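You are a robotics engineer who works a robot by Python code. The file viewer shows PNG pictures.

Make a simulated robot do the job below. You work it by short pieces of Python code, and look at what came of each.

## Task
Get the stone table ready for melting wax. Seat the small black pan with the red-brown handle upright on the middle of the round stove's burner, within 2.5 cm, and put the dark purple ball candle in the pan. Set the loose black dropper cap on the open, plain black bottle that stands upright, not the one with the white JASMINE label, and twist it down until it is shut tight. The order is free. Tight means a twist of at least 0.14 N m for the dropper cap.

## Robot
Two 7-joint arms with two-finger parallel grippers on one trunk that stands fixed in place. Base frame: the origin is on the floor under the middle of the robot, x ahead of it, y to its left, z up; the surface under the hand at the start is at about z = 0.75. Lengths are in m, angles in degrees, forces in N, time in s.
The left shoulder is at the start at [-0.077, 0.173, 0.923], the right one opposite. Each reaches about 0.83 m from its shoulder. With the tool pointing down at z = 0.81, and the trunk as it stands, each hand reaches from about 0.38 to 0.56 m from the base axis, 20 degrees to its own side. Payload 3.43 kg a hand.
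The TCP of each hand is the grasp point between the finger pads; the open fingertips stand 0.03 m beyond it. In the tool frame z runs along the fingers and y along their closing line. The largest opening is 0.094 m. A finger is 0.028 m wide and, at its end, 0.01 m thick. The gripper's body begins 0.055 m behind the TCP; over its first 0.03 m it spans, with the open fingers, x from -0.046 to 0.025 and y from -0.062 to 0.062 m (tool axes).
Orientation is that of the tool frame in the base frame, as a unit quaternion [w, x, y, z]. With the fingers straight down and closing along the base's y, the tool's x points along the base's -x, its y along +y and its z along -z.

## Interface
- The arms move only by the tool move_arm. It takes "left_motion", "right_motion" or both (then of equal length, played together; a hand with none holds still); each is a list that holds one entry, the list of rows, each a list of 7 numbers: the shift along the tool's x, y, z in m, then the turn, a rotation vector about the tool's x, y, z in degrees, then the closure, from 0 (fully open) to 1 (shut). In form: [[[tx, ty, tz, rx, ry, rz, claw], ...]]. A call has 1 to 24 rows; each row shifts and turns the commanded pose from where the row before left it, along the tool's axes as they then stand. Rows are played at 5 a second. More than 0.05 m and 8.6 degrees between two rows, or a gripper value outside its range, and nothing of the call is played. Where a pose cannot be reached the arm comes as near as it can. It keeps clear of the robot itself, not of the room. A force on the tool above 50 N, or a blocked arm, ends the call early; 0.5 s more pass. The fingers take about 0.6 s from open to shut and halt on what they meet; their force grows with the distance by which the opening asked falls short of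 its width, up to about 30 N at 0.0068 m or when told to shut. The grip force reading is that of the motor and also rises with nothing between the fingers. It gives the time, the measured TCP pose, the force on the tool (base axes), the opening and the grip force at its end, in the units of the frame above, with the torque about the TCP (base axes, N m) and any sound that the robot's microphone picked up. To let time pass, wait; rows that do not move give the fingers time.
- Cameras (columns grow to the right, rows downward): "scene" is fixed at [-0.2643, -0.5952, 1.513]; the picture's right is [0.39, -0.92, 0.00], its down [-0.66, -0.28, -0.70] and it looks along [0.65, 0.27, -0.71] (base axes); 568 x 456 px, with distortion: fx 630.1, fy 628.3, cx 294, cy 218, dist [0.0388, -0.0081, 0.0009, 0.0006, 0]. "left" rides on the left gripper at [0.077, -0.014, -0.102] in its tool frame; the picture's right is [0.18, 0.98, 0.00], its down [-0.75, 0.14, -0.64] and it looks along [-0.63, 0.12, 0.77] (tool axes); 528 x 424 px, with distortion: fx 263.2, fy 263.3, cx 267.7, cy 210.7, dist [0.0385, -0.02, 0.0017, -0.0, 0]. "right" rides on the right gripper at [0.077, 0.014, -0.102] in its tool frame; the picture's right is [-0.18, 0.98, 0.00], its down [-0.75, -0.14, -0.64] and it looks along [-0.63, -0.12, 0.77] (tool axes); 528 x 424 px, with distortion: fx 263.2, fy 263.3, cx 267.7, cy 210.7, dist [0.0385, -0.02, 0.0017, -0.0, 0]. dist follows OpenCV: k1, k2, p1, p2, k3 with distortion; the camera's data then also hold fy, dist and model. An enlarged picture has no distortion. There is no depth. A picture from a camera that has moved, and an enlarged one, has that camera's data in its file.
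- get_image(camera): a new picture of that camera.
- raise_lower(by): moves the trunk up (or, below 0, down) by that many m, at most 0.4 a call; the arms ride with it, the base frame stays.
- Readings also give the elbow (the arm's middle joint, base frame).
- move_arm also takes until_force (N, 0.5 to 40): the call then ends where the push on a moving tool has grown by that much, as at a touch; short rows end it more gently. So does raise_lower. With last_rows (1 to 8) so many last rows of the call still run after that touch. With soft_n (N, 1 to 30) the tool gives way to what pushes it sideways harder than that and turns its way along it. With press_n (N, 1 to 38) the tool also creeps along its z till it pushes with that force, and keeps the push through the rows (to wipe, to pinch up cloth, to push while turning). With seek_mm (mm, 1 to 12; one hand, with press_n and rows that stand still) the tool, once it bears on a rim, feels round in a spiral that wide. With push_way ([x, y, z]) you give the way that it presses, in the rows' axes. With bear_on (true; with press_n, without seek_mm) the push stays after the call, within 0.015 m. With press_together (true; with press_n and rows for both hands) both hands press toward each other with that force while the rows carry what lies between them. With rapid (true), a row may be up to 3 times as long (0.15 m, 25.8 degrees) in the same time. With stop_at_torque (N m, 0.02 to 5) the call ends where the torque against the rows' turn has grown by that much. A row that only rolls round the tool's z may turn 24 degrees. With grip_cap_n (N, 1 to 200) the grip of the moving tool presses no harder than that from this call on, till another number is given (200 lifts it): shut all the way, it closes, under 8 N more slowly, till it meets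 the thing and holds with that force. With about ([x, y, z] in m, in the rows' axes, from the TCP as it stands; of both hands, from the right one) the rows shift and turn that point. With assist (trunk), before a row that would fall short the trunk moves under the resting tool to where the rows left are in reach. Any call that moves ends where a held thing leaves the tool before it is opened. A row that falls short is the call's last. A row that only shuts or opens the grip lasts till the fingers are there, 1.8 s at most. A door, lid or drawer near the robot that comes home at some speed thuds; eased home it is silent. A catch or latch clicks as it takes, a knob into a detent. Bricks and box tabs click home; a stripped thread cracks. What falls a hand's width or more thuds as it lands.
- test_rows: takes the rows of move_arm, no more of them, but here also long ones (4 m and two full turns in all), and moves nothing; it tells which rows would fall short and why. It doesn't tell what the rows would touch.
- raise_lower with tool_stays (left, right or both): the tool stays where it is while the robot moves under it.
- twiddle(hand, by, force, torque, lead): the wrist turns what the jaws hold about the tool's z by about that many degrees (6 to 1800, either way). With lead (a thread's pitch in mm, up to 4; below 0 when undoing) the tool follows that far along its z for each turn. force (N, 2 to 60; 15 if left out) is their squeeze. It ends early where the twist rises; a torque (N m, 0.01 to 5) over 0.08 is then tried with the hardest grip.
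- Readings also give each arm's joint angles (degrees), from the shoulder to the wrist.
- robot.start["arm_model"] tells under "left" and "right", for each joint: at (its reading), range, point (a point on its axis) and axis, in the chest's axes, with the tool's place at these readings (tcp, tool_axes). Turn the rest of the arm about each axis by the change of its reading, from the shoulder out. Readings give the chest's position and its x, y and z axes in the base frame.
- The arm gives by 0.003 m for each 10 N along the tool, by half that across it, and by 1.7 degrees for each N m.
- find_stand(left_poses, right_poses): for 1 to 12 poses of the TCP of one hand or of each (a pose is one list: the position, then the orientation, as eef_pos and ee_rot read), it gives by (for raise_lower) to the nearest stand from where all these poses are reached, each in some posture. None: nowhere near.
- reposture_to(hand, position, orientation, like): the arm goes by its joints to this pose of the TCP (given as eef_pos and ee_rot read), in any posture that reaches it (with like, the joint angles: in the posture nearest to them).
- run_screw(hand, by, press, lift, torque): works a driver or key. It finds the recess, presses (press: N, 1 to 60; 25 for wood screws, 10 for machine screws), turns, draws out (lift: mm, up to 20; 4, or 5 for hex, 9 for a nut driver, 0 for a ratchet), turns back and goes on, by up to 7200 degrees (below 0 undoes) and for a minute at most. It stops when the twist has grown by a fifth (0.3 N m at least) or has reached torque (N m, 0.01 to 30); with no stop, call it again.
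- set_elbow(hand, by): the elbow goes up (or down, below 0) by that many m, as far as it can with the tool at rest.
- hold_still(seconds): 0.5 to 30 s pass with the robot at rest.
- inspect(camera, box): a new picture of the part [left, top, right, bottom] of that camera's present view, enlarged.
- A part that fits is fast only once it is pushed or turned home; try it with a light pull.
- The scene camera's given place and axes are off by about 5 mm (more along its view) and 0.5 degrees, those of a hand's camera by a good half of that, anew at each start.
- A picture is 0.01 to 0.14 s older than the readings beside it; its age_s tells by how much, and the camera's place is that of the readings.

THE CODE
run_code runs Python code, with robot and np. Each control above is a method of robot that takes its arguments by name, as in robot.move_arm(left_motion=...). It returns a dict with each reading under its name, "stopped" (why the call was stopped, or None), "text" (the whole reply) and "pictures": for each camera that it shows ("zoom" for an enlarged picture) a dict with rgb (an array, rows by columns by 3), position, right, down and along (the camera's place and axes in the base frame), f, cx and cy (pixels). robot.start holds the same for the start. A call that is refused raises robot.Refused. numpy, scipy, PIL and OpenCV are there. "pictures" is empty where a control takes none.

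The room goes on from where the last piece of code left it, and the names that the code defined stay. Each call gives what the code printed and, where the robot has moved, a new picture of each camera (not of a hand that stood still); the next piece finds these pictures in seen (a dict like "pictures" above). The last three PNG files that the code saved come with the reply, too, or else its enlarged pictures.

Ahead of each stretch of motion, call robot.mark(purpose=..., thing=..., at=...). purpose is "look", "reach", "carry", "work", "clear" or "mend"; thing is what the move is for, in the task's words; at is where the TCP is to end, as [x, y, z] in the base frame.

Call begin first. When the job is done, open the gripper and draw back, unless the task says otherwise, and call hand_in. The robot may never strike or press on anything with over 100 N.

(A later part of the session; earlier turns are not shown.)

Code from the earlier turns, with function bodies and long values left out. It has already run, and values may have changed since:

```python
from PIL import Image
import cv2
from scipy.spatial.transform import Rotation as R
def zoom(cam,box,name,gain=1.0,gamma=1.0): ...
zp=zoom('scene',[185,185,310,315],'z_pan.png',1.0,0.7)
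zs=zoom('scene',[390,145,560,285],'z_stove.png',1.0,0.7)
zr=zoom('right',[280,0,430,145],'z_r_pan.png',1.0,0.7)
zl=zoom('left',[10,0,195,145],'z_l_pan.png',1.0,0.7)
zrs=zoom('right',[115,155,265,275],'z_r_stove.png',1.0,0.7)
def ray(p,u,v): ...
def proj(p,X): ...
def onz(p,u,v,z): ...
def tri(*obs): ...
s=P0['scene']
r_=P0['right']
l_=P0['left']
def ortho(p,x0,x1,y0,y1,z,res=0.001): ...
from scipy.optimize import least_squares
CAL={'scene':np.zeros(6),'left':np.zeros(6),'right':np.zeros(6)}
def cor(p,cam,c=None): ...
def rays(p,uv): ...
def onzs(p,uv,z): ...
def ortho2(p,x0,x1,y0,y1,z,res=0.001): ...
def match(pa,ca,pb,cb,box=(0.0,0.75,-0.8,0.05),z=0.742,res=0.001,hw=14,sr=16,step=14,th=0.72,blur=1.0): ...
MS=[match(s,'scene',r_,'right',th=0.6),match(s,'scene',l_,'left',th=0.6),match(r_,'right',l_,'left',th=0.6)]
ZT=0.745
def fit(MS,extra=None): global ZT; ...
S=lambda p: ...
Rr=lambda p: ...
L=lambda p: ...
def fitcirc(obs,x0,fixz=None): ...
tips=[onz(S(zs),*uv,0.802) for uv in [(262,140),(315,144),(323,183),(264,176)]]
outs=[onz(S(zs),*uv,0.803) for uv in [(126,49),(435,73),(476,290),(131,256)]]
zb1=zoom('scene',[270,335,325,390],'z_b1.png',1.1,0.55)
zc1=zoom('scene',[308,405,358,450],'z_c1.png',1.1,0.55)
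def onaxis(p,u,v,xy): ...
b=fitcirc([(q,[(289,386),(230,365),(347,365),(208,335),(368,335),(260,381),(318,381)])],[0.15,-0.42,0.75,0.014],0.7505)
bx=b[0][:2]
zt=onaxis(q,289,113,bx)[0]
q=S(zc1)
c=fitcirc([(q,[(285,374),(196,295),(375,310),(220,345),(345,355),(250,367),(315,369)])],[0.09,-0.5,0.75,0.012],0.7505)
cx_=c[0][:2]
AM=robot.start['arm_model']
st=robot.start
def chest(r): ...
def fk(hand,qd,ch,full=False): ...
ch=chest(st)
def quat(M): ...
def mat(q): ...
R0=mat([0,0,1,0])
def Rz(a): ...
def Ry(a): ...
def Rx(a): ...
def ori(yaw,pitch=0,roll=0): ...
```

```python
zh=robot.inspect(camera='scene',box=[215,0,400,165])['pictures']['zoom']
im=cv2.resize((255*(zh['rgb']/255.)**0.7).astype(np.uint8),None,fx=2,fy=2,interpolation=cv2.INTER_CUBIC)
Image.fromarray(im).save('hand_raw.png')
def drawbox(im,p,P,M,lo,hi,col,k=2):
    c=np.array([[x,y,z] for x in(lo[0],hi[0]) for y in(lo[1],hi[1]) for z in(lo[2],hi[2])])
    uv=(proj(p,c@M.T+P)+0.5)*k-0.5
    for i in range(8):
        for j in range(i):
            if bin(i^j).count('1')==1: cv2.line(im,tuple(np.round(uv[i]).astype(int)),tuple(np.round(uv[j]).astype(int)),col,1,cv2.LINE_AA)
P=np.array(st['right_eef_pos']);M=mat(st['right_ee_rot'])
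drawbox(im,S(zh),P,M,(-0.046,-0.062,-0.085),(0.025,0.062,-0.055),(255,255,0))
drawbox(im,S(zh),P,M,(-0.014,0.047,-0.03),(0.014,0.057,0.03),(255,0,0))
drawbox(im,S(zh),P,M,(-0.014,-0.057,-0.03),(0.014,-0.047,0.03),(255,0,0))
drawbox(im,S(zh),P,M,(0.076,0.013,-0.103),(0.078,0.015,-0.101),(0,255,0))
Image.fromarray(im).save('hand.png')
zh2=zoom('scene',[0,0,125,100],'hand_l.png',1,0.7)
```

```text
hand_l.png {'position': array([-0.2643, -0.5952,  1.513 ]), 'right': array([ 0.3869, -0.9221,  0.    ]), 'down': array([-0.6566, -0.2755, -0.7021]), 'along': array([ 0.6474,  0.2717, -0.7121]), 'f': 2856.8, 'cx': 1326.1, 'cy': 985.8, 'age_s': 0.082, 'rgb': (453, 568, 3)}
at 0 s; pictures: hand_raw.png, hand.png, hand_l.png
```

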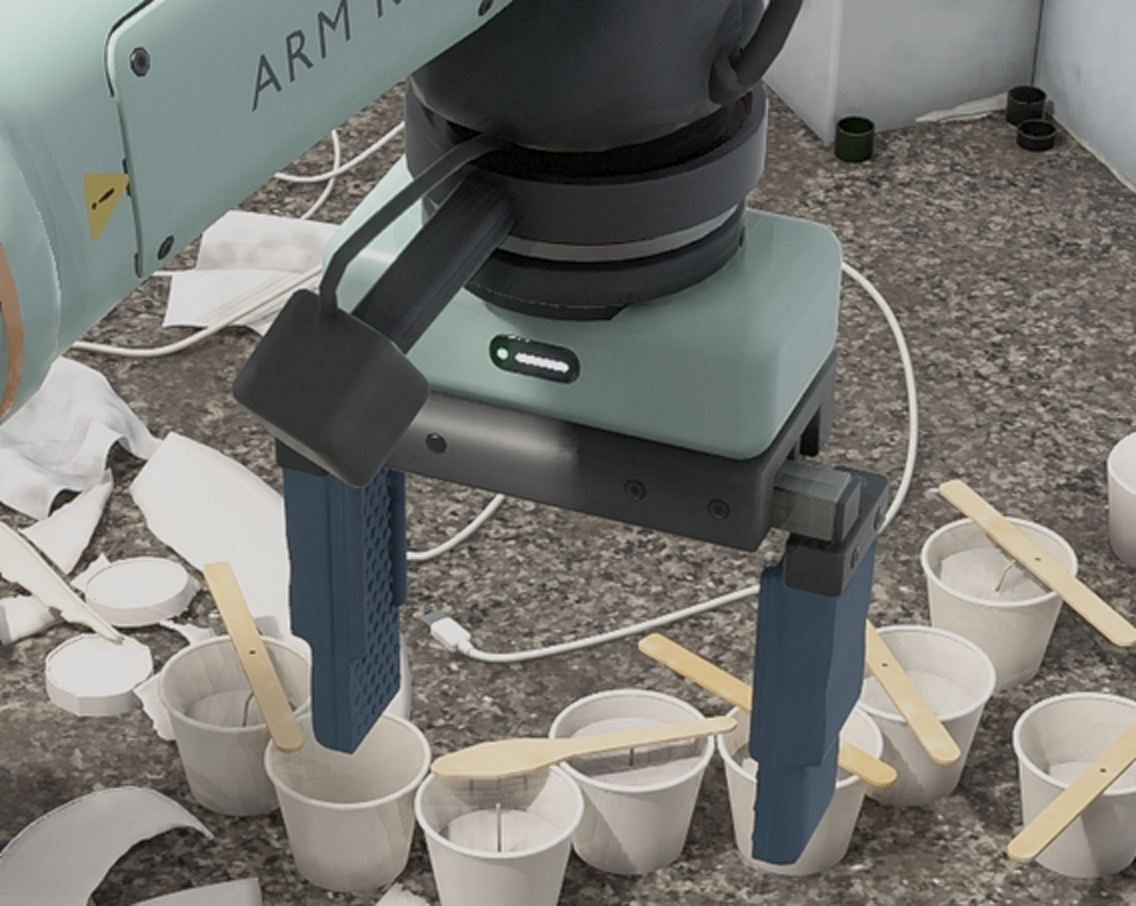

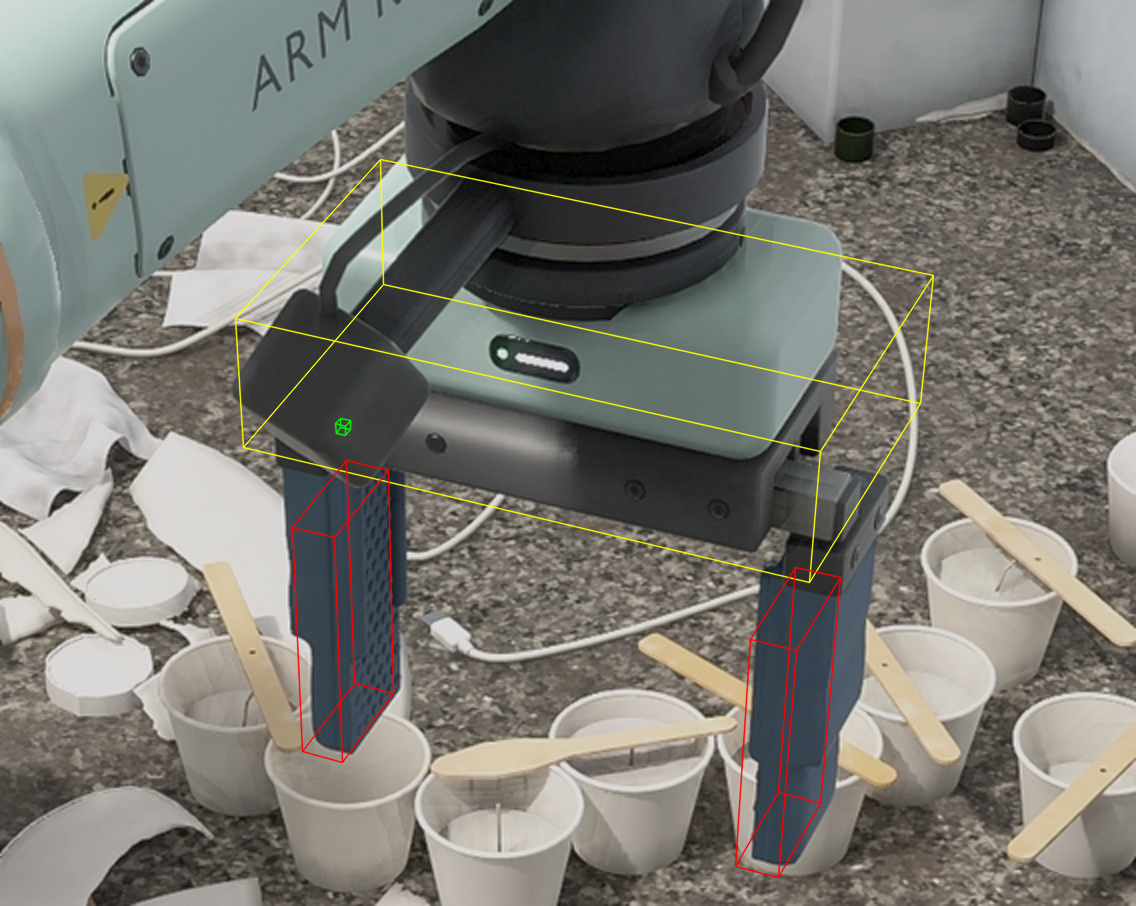

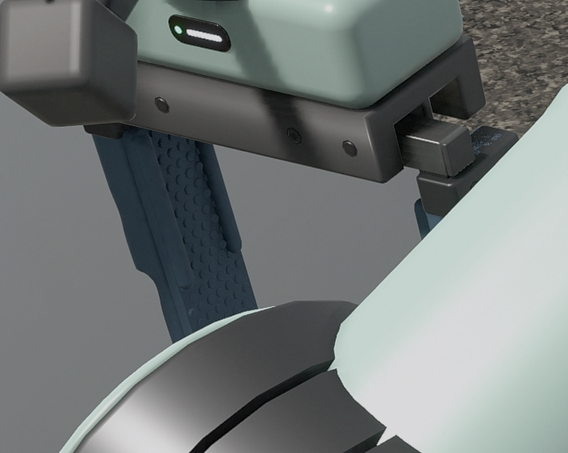

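```python
from scipy.spatial.transform import Slerp
STATE={'r':st}
CMD={h:[np.array(st[h+'_eef_pos']),mat(st[h+'_ee_rot']),0.0] for h in('left','right')}
def rows_from(P,M,wps):
    rows=[]
    for p,m,c in wps:
        rows.append([float(v) for v in np.r_[M.T@(np.array(p)-P),np.degrees(R.from_matrix(M.T@m).as_rotvec()),c]])
        P,M=np.array(p),m
    return rows
def test(right=None,left=None):
    kw={}
    if right is not None: kw['right_motion']=[rows_from(*CMD['right'][:2],right)]
    if left is not None: kw['left_motion']=[rows_from(*CMD['left'][:2],left)]
    r=robot.test_rows(**kw); return r['text']
BALL=np.array([0.4045,-0.2342,0.7730]); PAN=np.array([0.2708,-0.2985,0.75]); STOVE=np.array([0.5612,-0.5787,0.802])
hd=lambda a:np.array([np.cos(np.radians(a)),np.sin(np.radians(a)),0])
for pitch in (15,20,25,30,35):
  for ya in (-33,-50):
    Mg=ori(-134.8,pitch); zt=Mg[:,2]
    G=PAN+0.082*hd(45.2)+[0,0,0.036]; 
    Gs=STOVE-0.082*hd(ya)+[0,0,0.036]; Ms=ori(ya,pitch)
    w=[(BALL+[0,0,0.1],ori(-45),0),(BALL+[0,0,0.024],ori(-45),0),(BALL+[0,0,0.1],ori(-55),0),(PAN+[0,0,0.1],ori(-90),0),(PAN+[0,0,0.05],ori(-90),0),(PAN+[0,0,0.12],ori(-100),0),
       (G-0.06*zt,Mg,0),(G-0.012*zt,Mg,0),(G-0.012*zt+[0,0,0.11],Mg,0),(Gs-0.012*Ms[:,2]+[0,0,0.05],Ms,0),(Gs-0.012*Ms[:,2],Ms,0)]
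    print(pitch,ya,test(right=w))
```

```text
15 -33 right hand would fall short: row 10, 11 (row 10: the arm is stretched; short by 0.022 m and 6.0 degrees; the last pose is in reach with the trunk moved by 0.05 m; with assist the robot looks for a place from which the rows are in reach)
15 -50 right hand would fall short: row 10, 11 (row 10: the arm is stretched; short by 0.035 m and 8.0 degrees; the last pose is in reach with the trunk moved by 0.05 m; with assist the robot looks for a place from which the rows are in reach)
20 -33 every row is in reach
20 -50 right hand would fall short: row 10 (row 10: the arm is stretched; short by 0.01 m and 2.0 degrees; another posture of the arm reaches the last pose; with assist the robot looks for a place from which the rows are in reach)
25 -33 every row is in reach
25 -50 every row is in reach
30 -33 every row is in reach
30 -50 every row is in reach
35 -33 every row is in reach
35 -50 every row is in reach
at 0 s; pictures: scene
```

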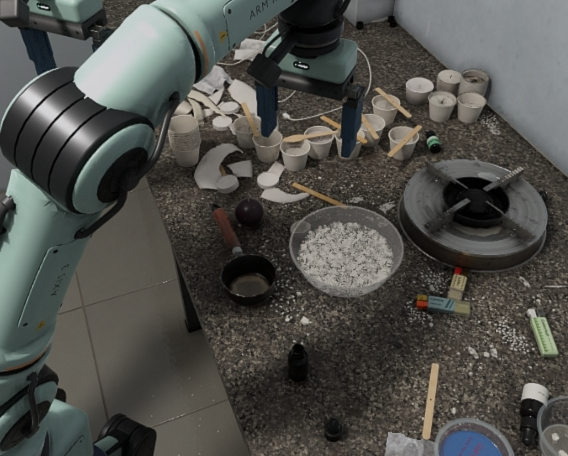

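```python
BOT=np.array([0.1651,-0.4226,0.75]); CAP=np.array([0.1016,-0.497,0.75])
for az in (-60,-70,-80,-90,-100,-110):
  for t in (20,):
    Ml=ori(az+180,-(90-t)); zt=Ml[:,2]
    G=BOT+[0,0,0.028]-0.017*zt
    lw=[(np.array([0.26,-0.15,0.98]),ori(45,-30),0),(G-0.08*hd(az)+[0,0,0.04],Ml,0),(G,Ml,0),(G,Ml,0),(G,Ml,0),(G,Ml,0),(G,Ml,0)]
    rw=[(CAP+[0,0,0.12],ori(-45),0),(CAP+[0,0,0.033],ori(-45),0),(CAP+[0,0,0.12],ori(-45),0),(BOT+[0,0,0.12],ori(-45),0),(BOT+[0,0,0.082],ori(-45),0),(BOT+[0,0,0.082],ori(45),0),(BOT+[0,0,0.082],ori(-100),0)]
    print(az,t,test(right=rw,left=lw))
```

```text
-60 20 left hand would fall short: row 2 (row 2: the arm would meet the other arm; short by 0.013 m and 4.0 degrees; another posture of the arm reaches the last pose; with assist the robot looks for a place from which the rows are in reach)
-70 20 every row is in reach
-80 20 every row is in reach
-90 20 every row is in reach
-100 20 every row is in reach
-110 20 every row is in reach
at 0 s; pictures: scene
```

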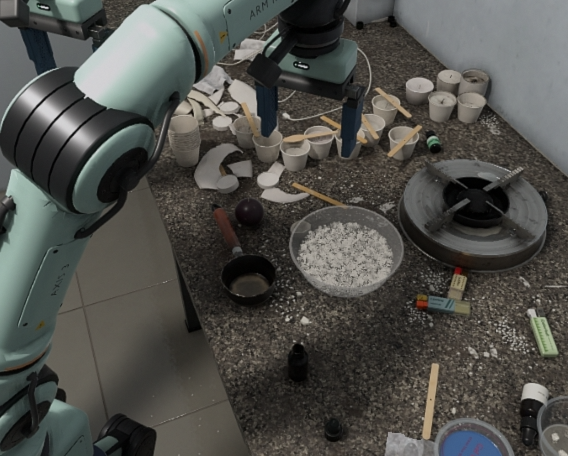

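```python
def sm(t): return t*t*(3-2*t)
def path(hand,wps,n=None,vmax=0.04,wmax=7.5,ease=True,start=None):
    """smooth path through waypoints (p,M,c): corners are rounded; returns dense poses"""
    P,M,c=start or CMD[hand]
    Ps=np.array([P]+[w[0] for w in wps],float); Ms=R.from_matrix(np.array([M]+[w[1] for w in wps])); cs=np.array([c]+[w[2] for w in wps])
    seg=[max(np.linalg.norm(Ps[i+1]-Ps[i])/vmax,np.degrees((Ms[i].inv()*Ms[i+1]).magnitude())/wmax,1e-3) for i in range(len(wps))]
    T=np.r_[0,np.cumsum(seg)]; tot=T[-1]
    if n is None: n=max(2,int(np.ceil(tot*(1.0)+(2 if ease else 0))))
    w=np.ones(n)
    if ease and n>=4:
        w[0]=0.5;w[-1]=0.35;w[-2]=0.7
    ts=np.cumsum(w)/w.sum()*tot; ts[-1]=tot
    sl=Slerp(T,Ms); out=[]
    for k,t in enumerate(ts):
        h=min(0.8,t,tot-t); tt=np.clip(t+np.linspace(-h,h,5),0,tot)
        p=np.array([np.interp(tt,T,Ps[:,j]).mean() for j in range(3)])
        out.append((p,sl(tt).mean().as_matrix(),float(np.clip(np.interp(t,T,cs),0,1))))
    return out
def show(r):
    for k in('stopped','time_s'): print(k,r.get(k),end='; ')
    print()
    for h in('left','right'):
        print(h,*[r.get(h+'_'+k) for k in('eef_pos','ee_rot','ft_force','torque','grip_width','grasp_force','joint angles')])
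    ex=[l for l in r['text'].split('\n') if not l.startswith(('left_','right_','time_s','chest axes','trunk travel'))]
    print(' | '.join(ex))
def go(right=None,left=None,quiet=False,**kw):
    args={}
    if right is not None: args['right_motion']=[rows_from(*CMD['right'][:2],right)]
    if left is not None: args['left_motion']=[rows_from(*CMD['left'][:2],left)]
    r=robot.move_arm(**args,**kw); STATE['r']=r
    for h,w in(('right',right),('left',left)):
        if w is None: continue
        if r['stopped'] or 'press_n' in kw or 'soft_n' in kw: CMD[h]=[np.array(r[h+'_eef_pos']),mat(r[h+'_ee_rot']),w[-1][2]]
        else: CMD[h]=[np.array(w[-1][0]),w[-1][1],w[-1][2]]
        if not quiet: print(h,'err mm',(np.array(r[h+'_eef_pos'])-w[-1][0])*1000,'deg',np.degrees(R.from_matrix(mat(r[h+'_ee_rot'])@w[-1][1].T).as_rotvec()))
    if not quiet: show(r)
    return r
pre=BALL+[0,0,0.085]
w=path('right',[(BALL+[-0.012,-0.018,0.13],ori(-42),0.2),(pre,ori(-45),0.25)])
print(len(w),test(right=w))
robot.mark(purpose='reach',thing='dark purple ball candle',at=[float(v) for v in BALL+[0,0,0.024]])
r=go(right=w)
print(r['pictures'].keys())
```

```text
9 every row is in reach
right err mm [ 0.1  0.6 -0.4] deg [-0.0877 -0.2117  0.3332]
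stopped None; time_s 2.4; 
left [0.2926, -0.0515, 1.0732] [0.0, 0.0, 1.0, 0.0] [0.5, -0.2, 0.2] [-0.01, -0.04, -0.01] 0.0939 0.0 [-49.0, 24.4, 1.4, 65.7, -21.7, 98.2, 47.0]
right [0.4046, -0.2336, 0.8576] [0.002, 0.38, 0.925, 0.0] [0.2, 0.6, 0.2] [-0.02, 0.0, 0.03] 0.0701 0.0 [-2.4, 21.8, 0.3, 85.4, -22.6, 64.2, 53.9]
right joints allow a turn about the tool's z of: [150.0, -240.0] | chest position: [-0.1058, 0.001, 0.9279]
dict_keys([])
at 3 s; pictures: scene, right
```

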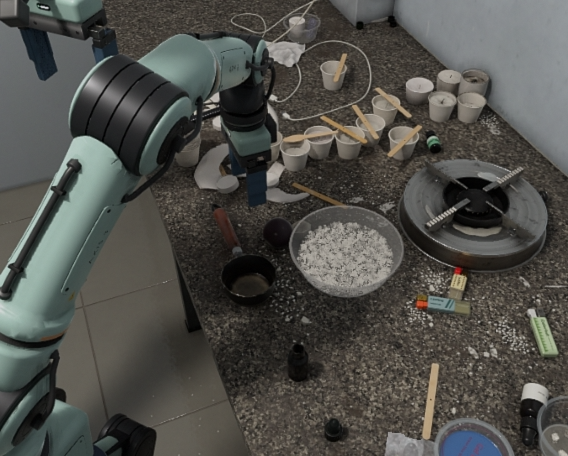

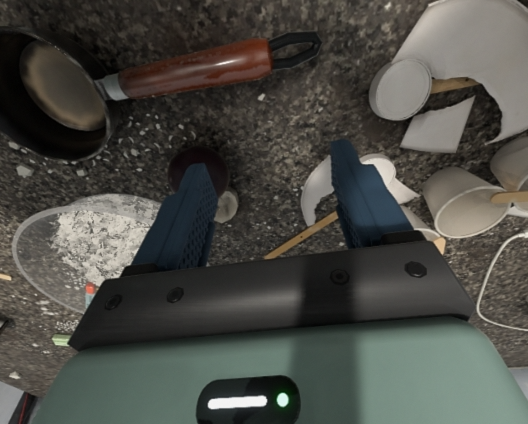

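```python
P1=dict(seen)
za=zoom('scene',[215,185,325,285],'z_ball_s.png',1,0.65)
zb_=zoom('right',[130,120,270,240],'z_ball_r.png',1,0.6)
import time
time.sleep(1.5)
za2=zoom('scene',[215,185,325,285],'z_ball_s2.png',1,0.65)
print(np.abs(za['rgb'].astype(int)-za2['rgb']).mean())
```

```text
z_ball_s.png {'position': array([-0.2643, -0.5952,  1.513 ]), 'right': array([ 0.3869, -0.9221,  0.    ]), 'down': array([-0.6566, -0.2755, -0.7021]), 'along': array([ 0.6474,  0.2717, -0.7121]), 'f': 2849.7, 'cx': 392.3, 'cy': 149.6, 'age_s': 0.091, 'rgb': (453, 568, 3)}
z_ball_r.png {'position': array([ 0.3593, -0.17  ,  0.9595]), 'right': array([0.8227, 0.5685, 0.0028]), 'down': array([ 0.4344, -0.6315,  0.6423]), 'along': array([ 0.3669, -0.5272, -0.7665]), 'f': 934.6, 'cx': 502.2, 'cy': 321.1, 'age_s': 0.098, 'rgb': (425, 528, 3)}
z_ball_s2.png {'position': array([-0.2643, -0.5952,  1.513 ]), 'right': array([ 0.3869, -0.9221,  0.    ]), 'down': array([-0.6566, -0.2755, -0.7021]), 'along': array([ 0.6474,  0.2717, -0.7121]), 'f': 2849.7, 'cx': 392.3, 'cy': 149.6, 'age_s': 0.091, 'rgb': (453, 568, 3)}
0.8000886111370208
at 3 s; pictures: z_ball_s.png, z_ball_r.png, z_ball_s2.png
```

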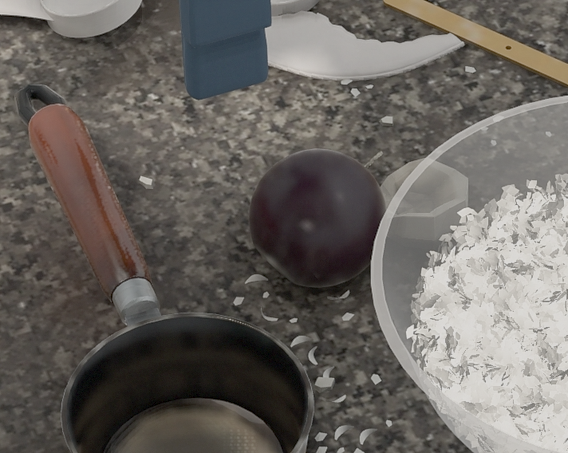

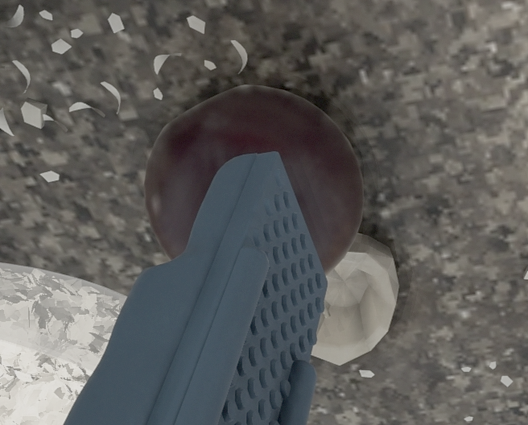

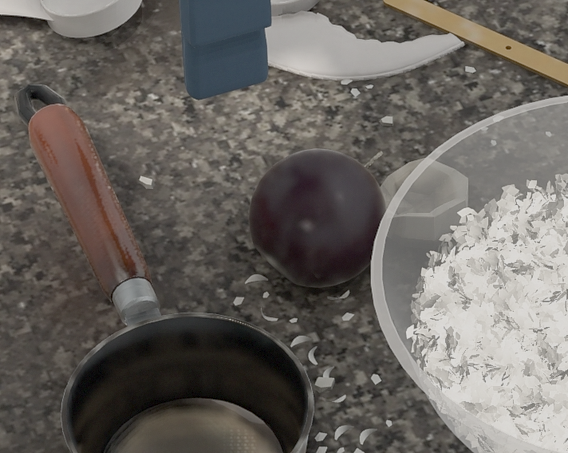

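```python
r1=P1['right'];s1=P1['scene']
MS.append(match(r_,'right',r1,'right',box=(0.2,0.6,-0.5,-0.05),z=ZT,hw=10,sr=6,step=8,th=0.65))
MS.append(match(s,'scene',r1,'right',box=(0.2,0.6,-0.5,-0.05),z=ZT,hw=10,sr=6,step=8,th=0.65))
MS.append(match(l_,'left',r1,'right',box=(0.2,0.6,-0.5,-0.05),z=ZT,hw=10,sr=6,step=8,th=0.65))
fit(MS)
def fitsph(obs,x0):
    def f(x):
        rr=[]
        for p,uv in obs:
            o,d=rays(p,uv); rr.append(np.linalg.norm(np.cross(x[:3]-o,d),axis=1)-x[3])
        return np.concatenate(rr)
    o=least_squares(f,x0,x_scale=0.01); return o.x,np.abs(o.fun).max()
bl=fitsph([(S(za),[(249,218),(317,149),(317,287),(268,170),(365,169),(268,265),(362,270)]),(Rr(zb_),[(145,190),(250,85),(363,195),(170,122),(325,112),(165,258),(340,258)])],[0.39,-0.29,0.775,0.025]);print('ball',bl)
print('bowl rim',fitcirc([(S(s),[(289.5,245),(403.5,248),(347,206),(347,292),(305,217),(388,218),(306,278),(388,278)]),(Rr(r_),[(179.5,110),(306,117),(240,52),(247,179),(200,68),(285,72),(197,158),(290,160)])],[0.38,-0.42,0.8,0.09]))
print('handle near',tri((S(zp),245,217),(Rr(zr),281,159),(L(zl),269,139),(Rr(r1),122,85)))
print('handle end',tri((S(zp),183,88),(Rr(zr),417,286),(L(zl),428,313),(Rr(r1),268,57)))
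print('stone',tri((Rr(zr),133,384),(L(zl),195,319)))
print('rim',fitcirc([(S(zp),[(191,312),(385,315),(290,240),(290,391),(215,268),(362,268),(220,366),(358,367)]),
 (Rr(zr),[(73,70),(100,150),(160,180),(230,155),(270,95),(286,30)]),
 (L(zl),[(50,35),(100,90),(180,124),(220,115),(246,60)]),(Rr(r1),[(109,125),(90,157),(60,160),(20,146),(104,95),(80,58),(45,34)])],[0.27,-0.3,0.79,0.045]))
zpan=zoom('right',[0,10,200,170],'z_pan_r.png',1,0.6)
```

```text
scene [-1.2427  0.4473  4.1868] [ 0.6155  0.176  -0.0799]
left [-2.845   0.1956  4.3778] [-0.0168  0.0113 -0.1453]
right [ 1.1512  1.7547 -3.0641] [ 0.2535  0.0287 -0.2573]
ZT 0.752409429831832 0.0014116919175592496
scene right 572 [0.3771 7.6426]
scene left 250 [0.2902 0.7949]
right left 295 [0.2226 0.7767]
right right 366 [0.3861 1.091 ]
scene right 395 [0.499  1.7692]
left right 351 [0.3253 0.8096]
ball (array([ 0.3795, -0.2982,  0.7746,  0.0247]), np.float64(0.0008647519528756642))
bowl rim (array([ 0.3691, -0.418 ,  0.8058,  0.0877]), np.float64(0.0034903575748507776))
handle near (array([ 0.3133, -0.2565,  0.7885]), array([0.0013, 0.001 , 0.0015, 0.0008]))
handle end (array([ 0.3772, -0.1929,  0.7883]), array([0.0005, 0.001 , 0.001 , 0.0003]))
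stone (array([ 0.4132, -0.3233,  0.7631]), array([0.0002, 0.0002]))
rim (array([ 0.2727, -0.2981,  0.7868,  0.0418]), np.float64(0.0027236388582029952))
z_pan_r.png {'position': array([ 0.3593, -0.17  ,  0.9595]), 'right': array([0.8227, 0.5685, 0.0028]), 'down': array([ 0.4344, -0.6315,  0.6423]), 'along': array([ 0.3669, -0.5272, -0.7665]), 'f': 699.0, 'cx': 705.2, 'cy': 531.3, 'age_s': 0.098, 'rgb': (425, 528, 3)}
at 3 s; pictures: z_pan_r.png
```

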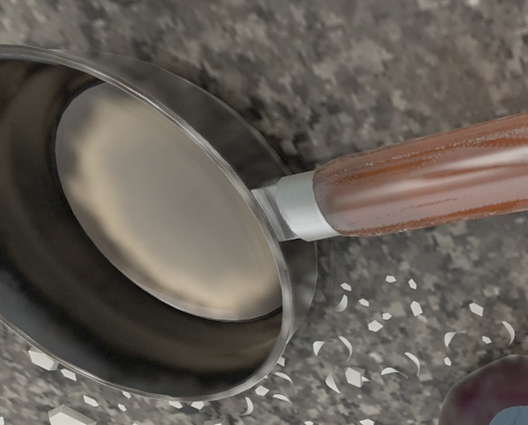

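```python
BALL=np.array([0.3795,-0.2982,0.7755])
w=path('right',[(BALL+[0,0.003,0.078],ori(-72),0.32),(BALL+[0,0,0.066],ori(-75),0.33)])
print(len(w),test(right=w))
robot.mark(purpose='reach',thing='dark purple ball candle',at=[float(v) for v in BALL+[0,0,0.023]])
r=go(right=w)
```

```text
7 every row is in reach
right err mm [-0.4  0.9 -1.3] deg [ 0.1121 -0.2306  0.2054]
stopped None; time_s 5.0; 
left [0.2926, -0.0515, 1.0731] [0.0, 0.0, 1.0, 0.0] [-0.3, 0.9, 0.6] [-0.04, 0.0, 0.0] 0.0939 0.0 [-49.0, 24.4, 1.4, 65.7, -21.7, 98.2, 47.0]
right [0.3791, -0.2973, 0.8402] [0.001, 0.607, 0.794, 0.002] [-0.5, -0.4, -0.2] [-0.02, -0.01, -0.02] 0.0629 0.1 [1.1, 18.2, -6.7, 90.2, -18.7, 59.2, 73.6]
right joints allow a turn about the tool's z of: [140.0, -260.0] | chest position: [-0.1058, 0.001, 0.9279]
at 5 s; pictures: scene, right
```

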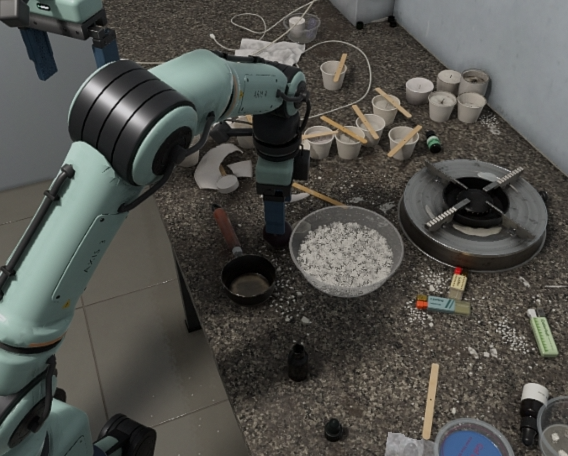

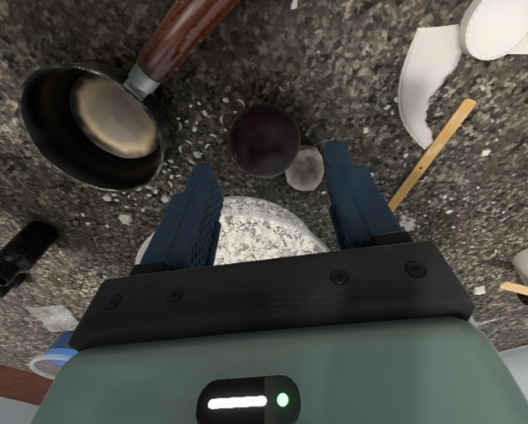

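```python
P2=dict(seen); r2=P2['right']
MS.append(match(r1,'right',r2,'right',box=(0.2,0.6,-0.5,-0.05),z=ZT,hw=10,sr=6,step=8,th=0.65))
MS.append(match(s,'scene',r2,'right',box=(0.15,0.6,-0.5,-0.05),z=ZT,hw=10,sr=6,step=8,th=0.65))
MS.append(match(r_,'right',r2,'right',box=(0.2,0.6,-0.5,-0.05),z=ZT,hw=10,sr=6,step=8,th=0.65))
fit(MS)
def big(cam,box,gamma=0.6,k=2):
    p=robot.inspect(camera=cam,box=box)['pictures']['zoom']
    return p,cv2.resize((255*(p['rgb']/255.)**gamma).astype(np.uint8),None,fx=k,fy=k,interpolation=cv2.INTER_CUBIC)
def poly(im,p,X,col,k=2,closed=True):
    uv=(proj(p,X)+0.5)*k-0.5
    cv2.polylines(im,[np.round(uv*8).astype(np.int32)],closed,col,1,cv2.LINE_AA,3)
def circ(c,rad,ax=(0,0,1)):
    ax=np.array(ax,float);ax/=np.linalg.norm(ax);a=np.cross(ax,[1,0.3,0.1]);a/=np.linalg.norm(a);b=np.cross(ax,a)
    t=np.linspace(0,2*np.pi,60)[:,None]; return np.array(c)+rad*(np.cos(t)*a+np.sin(t)*b)
def fingers(im,p,P,M,wd,col=(255,0,0),z0=0.0):
    drawbox(im,p,P,M,(-0.014,wd/2,z0),(0.014,wd/2+0.01,0.03),col); drawbox(im,p,P,M,(-0.014,-wd/2-0.01,z0),(0.014,-wd/2,0.03),col)
def pose(h): r=STATE['r']; return np.array(r[h+'_eef_pos']),mat(r[h+'_ee_rot'])
p,im=big('right',[170,85,380,250]); q=Rr(p); zball2=p
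poly(im,q,circ(BALL,0.025,BALL-q['position']),(0,255,0))
P,M=pose('right'); fingers(im,q,P,M,0.0629); fingers(im,q,BALL+[0,0,0.023],M,0.0629,(0,255,255),0.029)
poly(im,q,circ([0.3691,-0.418,0.8058],0.0877),(255,255,0))
Image.fromarray(im).save('a.png')
p,im=big('right',[10,40,190,205]); q=Rr(p); zpan2=p
poly(im,q,circ([0.272,-0.2982,0.7868],0.0418),(0,255,0));poly(im,q,circ([0.272,-0.2982,0.755],0.031),(255,255,0))
Image.fromarray(im).save('b.png')
```

```text
scene [-3.9281  3.236   0.0418] [ 0.6547  0.2595 -0.035 ]
left [-0.9221 -0.9644  2.5198] [-0.0387  0.0331 -0.0655]
right [ 0.1452 -0.3742 -4.5001] [ 0.2267  0.1062 -0.164 ]
ZT 0.7505519542308245 0.0013730091217535666
scene right 572 [0.5859 7.514 ]
scene left 250 [0.3584 0.8795]
right left 295 [0.2933 0.7439]
right right 366 [0.58   1.0688]
scene right 395 [0.5887 1.6298]
left right 351 [0.4275 1.022 ]
right right 321 [0.2759 0.6814]
scene right 433 [0.3159 0.7356]
right right 350 [0.3451 0.5775]
at 5 s; pictures: a.png, b.png
```

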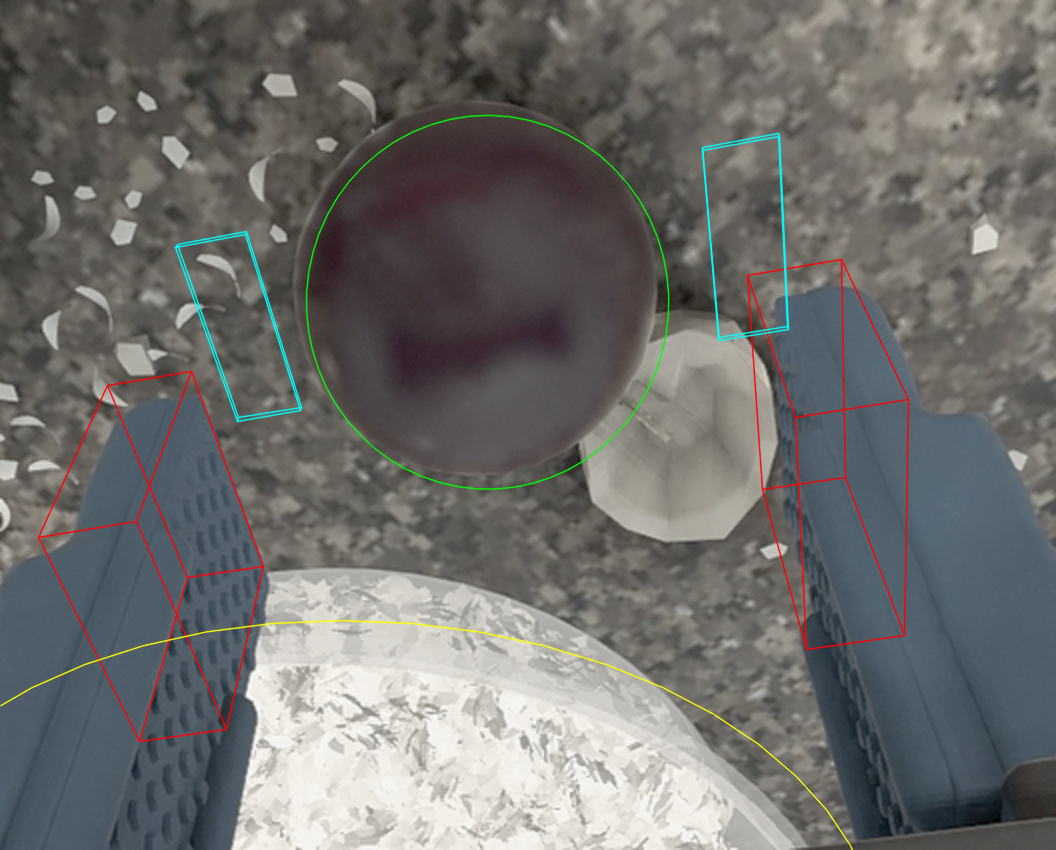

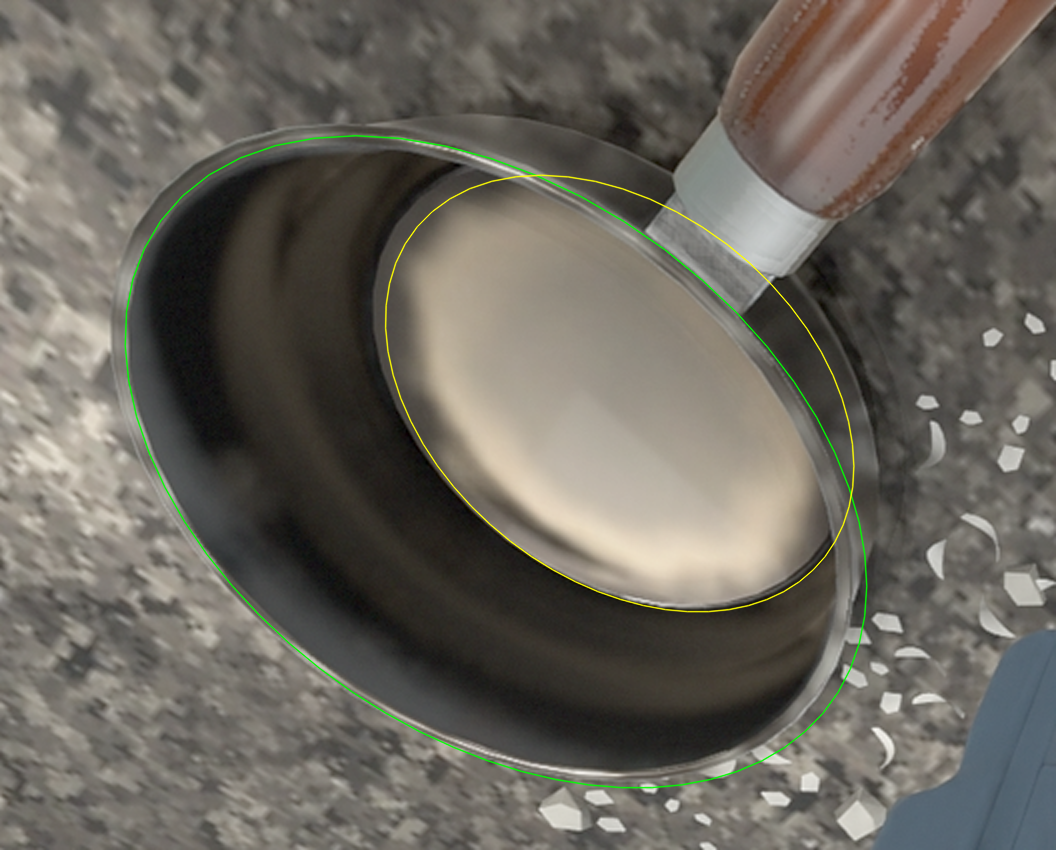

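```python
def h2(pts): return (np.array(pts,float)+0.5)/2-0.5
Pf,Mf=pose('right')
FING=[('right',zball2,Pf,Mf,h2([(195,398),(776,299)]))]
def extra(C,z):
    rr=[]
    for cam,p,P,M,uv in FING:
        o,d=rays(cor(p,cam,C[cam]),uv); o=M.T@(o-P); d=d@M
        X=o+d*((0.029-o[2])/d[:,2])[:,None]
        rr+= [X[:,1].mean()/0.0002]
    return np.array(rr)
fit(MS,extra)
for cam,p,P,M,uv in FING:
    o,d=rays(cor(p,cam),uv); o=M.T@(o-P); d=d@M; print(o+d*((0.029-o[2])/d[:,2])[:,None])
bl=fitsph([(S(za),[(249,218),(317,149),(317,287),(268,170),(365,169),(268,265),(362,270)]),(Rr(zb_),[(145,190),(250,85),(363,195),(170,122),(325,112),(165,258),(340,258)]),
 (Rr(zball2),h2([(293,285),(478,100),(657,285),(475,474),(345,158),(605,155),(345,420),(600,420)]))],[0.39,-0.29,0.775,0.025]);print('ball',bl)
bw=fitcirc([(S(s),[(289.5,245),(403.5,248),(347,206),(305,217),(388,218)]),(Rr(r_),[(179.5,110),(306,117),(240,52),(247,179),(200,68),(285,72),(197,158),(290,160)]),
  (Rr(zball2),h2([(340,568),(450,575),(600,632),(700,715),(800,840)])),(S(za),[(371,265),(385,205),(430,152),(500,112),(385,335),(430,405)]),(Rr(zr),[(0,168),(70,215),(112,290),(120,360)]),(L(zl),[(0,80),(75,165),(111,260),(90,350)])],[0.38,-0.42,0.8,0.09]);print('bowl',bw)
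pr=fitcirc([(S(zp),[(191,312),(385,315),(290,240),(290,391),(215,268),(362,268),(220,366),(358,367)]),
 (Rr(zr),[(73,70),(100,150),(160,180),(230,155),(270,95),(286,30)]),
 (Rr(zpan2),h2([(111,330),(330,125),(850,600),(620,782),(200,555),(400,722),(600,205),(790,380),(160,200),(790,720)]))],[0.27,-0.3,0.79,0.045]);print('rim',pr)
pf=fitcirc([(S(zp),[(221,355),(290,307),(361,345),(250,318),(335,318)]),
 (Rr(zr),[(91,65),(150,139),(240,35),(215,110),(108,115)]),
 (Rr(zpan2),h2([(374,305),(420,200),(420,440),(550,565),(700,607),(800,575)]))],[0.27,-0.3,0.755,0.035]);print('floor',pf)
for yaw in(-75,-80,-85):
    M=ori(yaw); c=np.array([[x,y,0] for x in(-0.0155,0.0155) for y in(-0.05,-0.025,0.025,0.05)])@M.T+bl[0][:3]
    print(yaw,np.hypot(*(c[:,:2]-bw[0][:2]).T)-bw[0][3])
print('stone',tri((Rr(zr),133,384),(L(zl),195,319),(Rr(zball2),*h2([(680,435)])[0])))
```

```text
scene [-4.0391  1.353  -1.5246] [ 0.6402  0.269  -0.0133]
left [-1.1033  0.864   0.5924] [-0.0045  0.0188 -0.0322]
right [-0.2899  1.6787 -6.3254] [ 0.3028  0.1243 -0.1393]
ZT 0.7531563295706547 0.001207982922037188
scene right 572 [0.6256 7.4584]
scene left 250 [0.3588 0.8979]
right left 295 [0.2817 0.7216]
right right 366 [0.5359 1.0499]
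scene right 395 [0.6224 1.6796]
left right 351 [0.3986 1.0292]
right right 321 [0.2656 0.7266]
scene right 433 [0.3584 0.7563]
right right 350 [0.3637 0.6276]
[[ 0.0096 -0.0331  0.029 ]
 [ 0.0097  0.0342  0.029 ]]
ball (array([ 0.3774, -0.2976,  0.7756,  0.0248]), np.float64(0.0008432191461967414))
bowl (array([ 0.3668, -0.4178,  0.8048,  0.0886]), np.float64(0.006848366379810081))
rim (array([ 0.27  , -0.2978,  0.7886,  0.0417]), np.float64(0.0019164652701885374))
floor (array([ 0.2701, -0.2977,  0.7551,  0.0318]), np.float64(0.0008920704068892671))
-75 [0.0096 0.0105 0.0296 0.0452 0.0405 0.0412 0.0563 0.0693]
-80 [0.0141 0.0126 0.027  0.041  0.0447 0.0435 0.0549 0.0664]
-85 [0.0186 0.0147 0.0245 0.0367 0.0487 0.0457 0.0533 0.0633]
stone (array([ 0.4116, -0.3234,  0.7644]), array([0.0002, 0.0007, 0.0008]))
at 5 s; pictures: none, as the robot has not moved
```

```python
BALL=np.array([0.3776,-0.2976,0.7756])
G=BALL+[0,0,0.0235]
w=path('right',[(G+[0,0,0.02],ori(-78),0.35),(G,ori(-78),0.35)],n=4)
w+=[(G,ori(-78),1.0)]
r=go(right=w,grip_cap_n=12)
```

```text
right err mm [0.3 1.6 0.4] deg [-0.0169  0.1612  0.018 ]
stopped None; time_s 7.3; 
left [0.2925, -0.0515, 1.0732] [0.0, 0.0, 1.0, 0.0] [-0.1, 0.0, -0.1] [-0.02, 0.03, 0.02] 0.0939 0.0 [-49.0, 24.4, 1.4, 65.7, -21.7, 98.2, 47.0]
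right [0.3779, -0.296, 0.7995] [-0.001, 0.629, 0.777, -0.001] [0.2, -0.3, -0.6] [-0.02, 0.03, -0.01] 0.0486 10.1 [1.8, 21.6, -8.0, 93.2, -18.8, 53.0, 77.1]
right joints allow a turn about the tool's z of: [140.0, -270.0] | chest position: [-0.1058, 0.001, 0.9279]
at 7 s; pictures: scene, right
```

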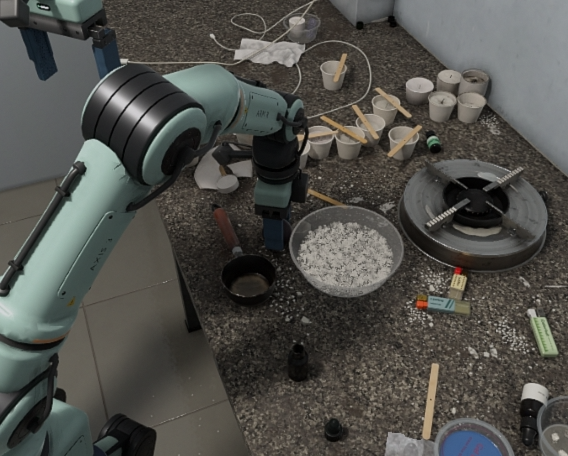

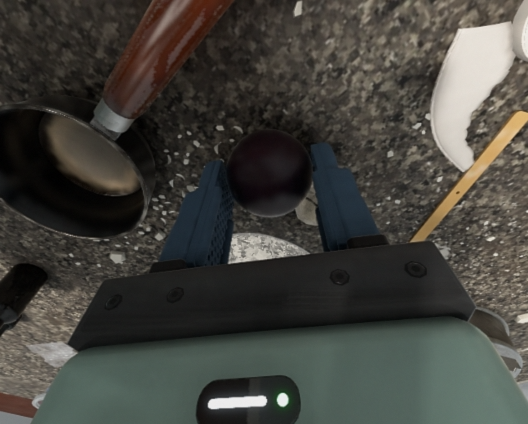

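```python
P3=dict(seen)
PAN=np.array([0.2701,-0.2978,0.752])
w=path('right',[(G+[-0.003,0.003,0.06],ori(-86),1.0),(np.r_[PAN[:2]+[0.012,0],0.866],ori(-122),1.0),(np.r_[PAN[:2],0.845],ori(-130),1.0)],vmax=0.03)
print(len(w),test(right=w))
for p_,m_,c_ in w: print(p_)
robot.mark(purpose='carry',thing='dark purple ball candle',at=[0.270,-0.298,0.804])
r=go(right=w)
```

```text
10 every row is in reach
[ 0.3769 -0.2969  0.8129]
[ 0.3749 -0.2956  0.8394]
[ 0.3667 -0.2951  0.8561]
[ 0.3511 -0.2954  0.8608]
[ 0.3334 -0.296   0.8622]
[ 0.3157 -0.2966  0.8635]
[ 0.2979 -0.2973  0.8648]
[ 0.2826 -0.2977  0.8598]
[ 0.2737 -0.2978  0.8513]
[ 0.2701 -0.2978  0.845 ]
right err mm [ 1.3 -0.6  0.1] deg [ 0.      0.     -0.0977]
stopped None; time_s 9.8; 
left [0.2925, -0.0515, 1.0732] [0.0, 0.0, 1.0, 0.0] [-0.1, -0.5, 0.1] [-0.01, -0.02, 0.01] 0.0939 0.0 [-49.0, 24.4, 1.4, 65.7, -21.7, 98.2, 47.0]
right [0.2714, -0.2984, 0.8451] [0.0, 0.907, 0.422, 0.0] [0.5, 0.2, -0.9] [-0.04, 0.01, 0.0] 0.0485 10.6 [-4.5, 1.0, -14.0, 115.9, -22.6, 51.1, 131.1]
right joints allow a turn about the tool's z of: [40.0, -300.0] | chest position: [-0.1058, 0.001, 0.9279]
at 10 s; pictures: scene, right
```

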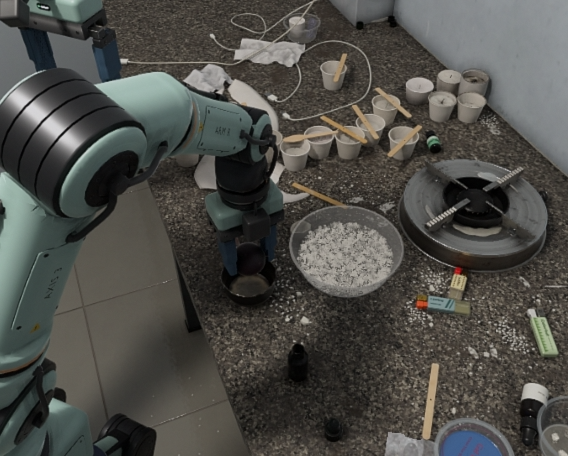

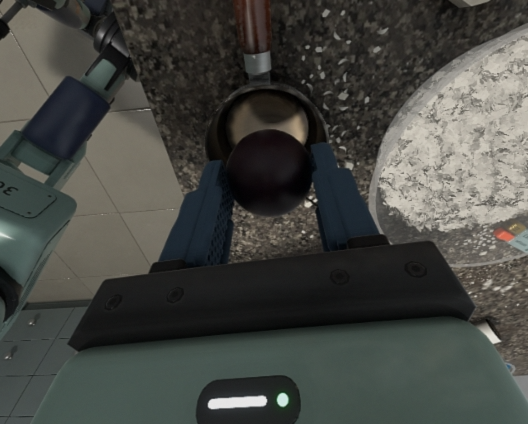

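```python
P4=dict(seen); r4=P4['right']
p,im=big('right',[175,35,365,200]); q=Rr(p); zpan4=p
poly(im,q,circ([0.2701,-0.2978,0.7886],0.0417),(0,255,0));poly(im,q,circ([0.2701,-0.2978,0.755],0.0318),(255,255,0))
P,M=pose('right'); fingers(im,q,P,M,0.051); fingers(im,q,np.r_[PAN[:2],0.805],M,0.054,(0,255,255),0.029)
poly(im,q,np.array([PAN*[1,1,0]+[0,0,0.788]+t*hd(45.0) for t in(0.04,0.12)]),(255,0,255))
Image.fromarray(im).save('a.png')
```

```text
at 10 s; pictures: a.png
```

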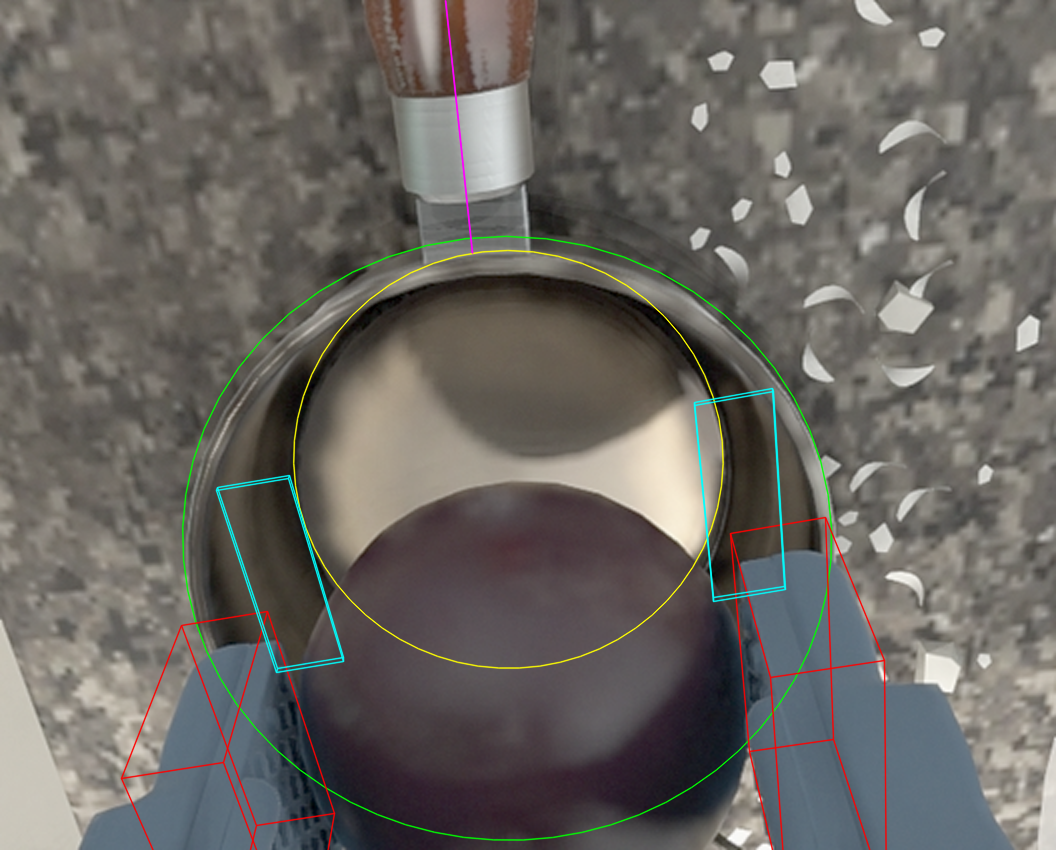

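```python
xy=np.array([0.2692,-0.2978])
r=go(right=[(np.r_[xy,0.830],ori(-130),1.0),(np.r_[xy,0.817],ori(-130),1.0),(np.r_[xy,0.810],ori(-130),1.0),(np.r_[xy,0.806],ori(-130),1.0),(np.r_[xy,0.8035],ori(-130),1.0),(np.r_[xy,0.8015],ori(-130),1.0)],until_force=2.5)
```

```text
right err mm [ 0.3  0.7 13.2] deg [ 0.0555  0.1524 -0.0493]
stopped stopped in row 4 (right hand): the force on the tool changed by as much as was asked; the commanded pose now lies on the row's line, as far along as the tool got; time_s 11.9; 
left [0.2925, -0.0514, 1.0732] [0.0, 0.0, 1.0, 0.0] [-0.6, -0.3, 0.9] [0.04, 0.01, -0.01] 0.0939 0.0 [-49.0, 24.4, 1.4, 65.7, -21.7, 98.2, 47.0]
right [0.2695, -0.2971, 0.8147] [-0.001, 0.906, 0.422, -0.001] [0.2, -0.3, -1.9] [-0.05, 0.0, 0.01] 0.0485 9.9 [-3.4, 4.0, -14.9, 118.0, -22.9, 45.7, 131.0]
right joints allow a turn about the tool's z of: [40.0, -300.0] | chest position: [-0.1058, 0.001, 0.9278] | stopped in row 4 (right hand): the force on the tool changed by as much as was asked; the commanded pose now lies on the row's line, as far along as the tool got
at 12 s; pictures: scene, right
```

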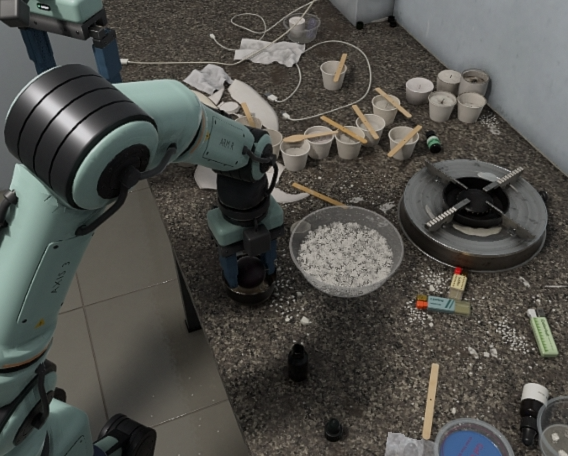

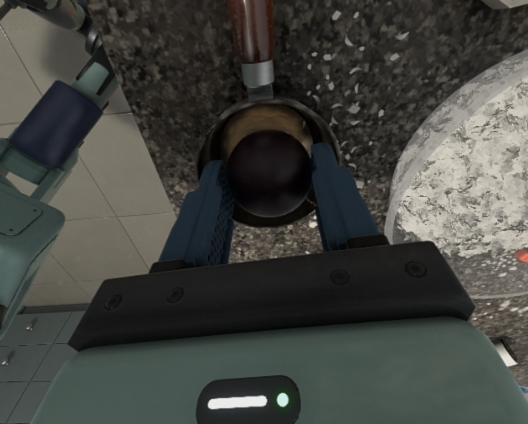

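```python
p,im=big('right',[175,70,365,235],0.5); q=Rr(p)
poly(im,q,circ([0.2701,-0.2978,0.787],0.0412),(0,255,0))
P,M=pose('right'); fingers(im,q,P,M,0.051,z0=0.029)
Image.fromarray(im).save('a.png')
p,im=big('scene',[205,235,295,315],0.55); q=S(p)
poly(im,q,circ([0.2701,-0.2978,0.787],0.0412),(0,255,0))
fingers(im,q,P,M,0.051,z0=0.029)
Image.fromarray(im).save('b.png')
```

```text
at 12 s; pictures: a.png, b.png
```

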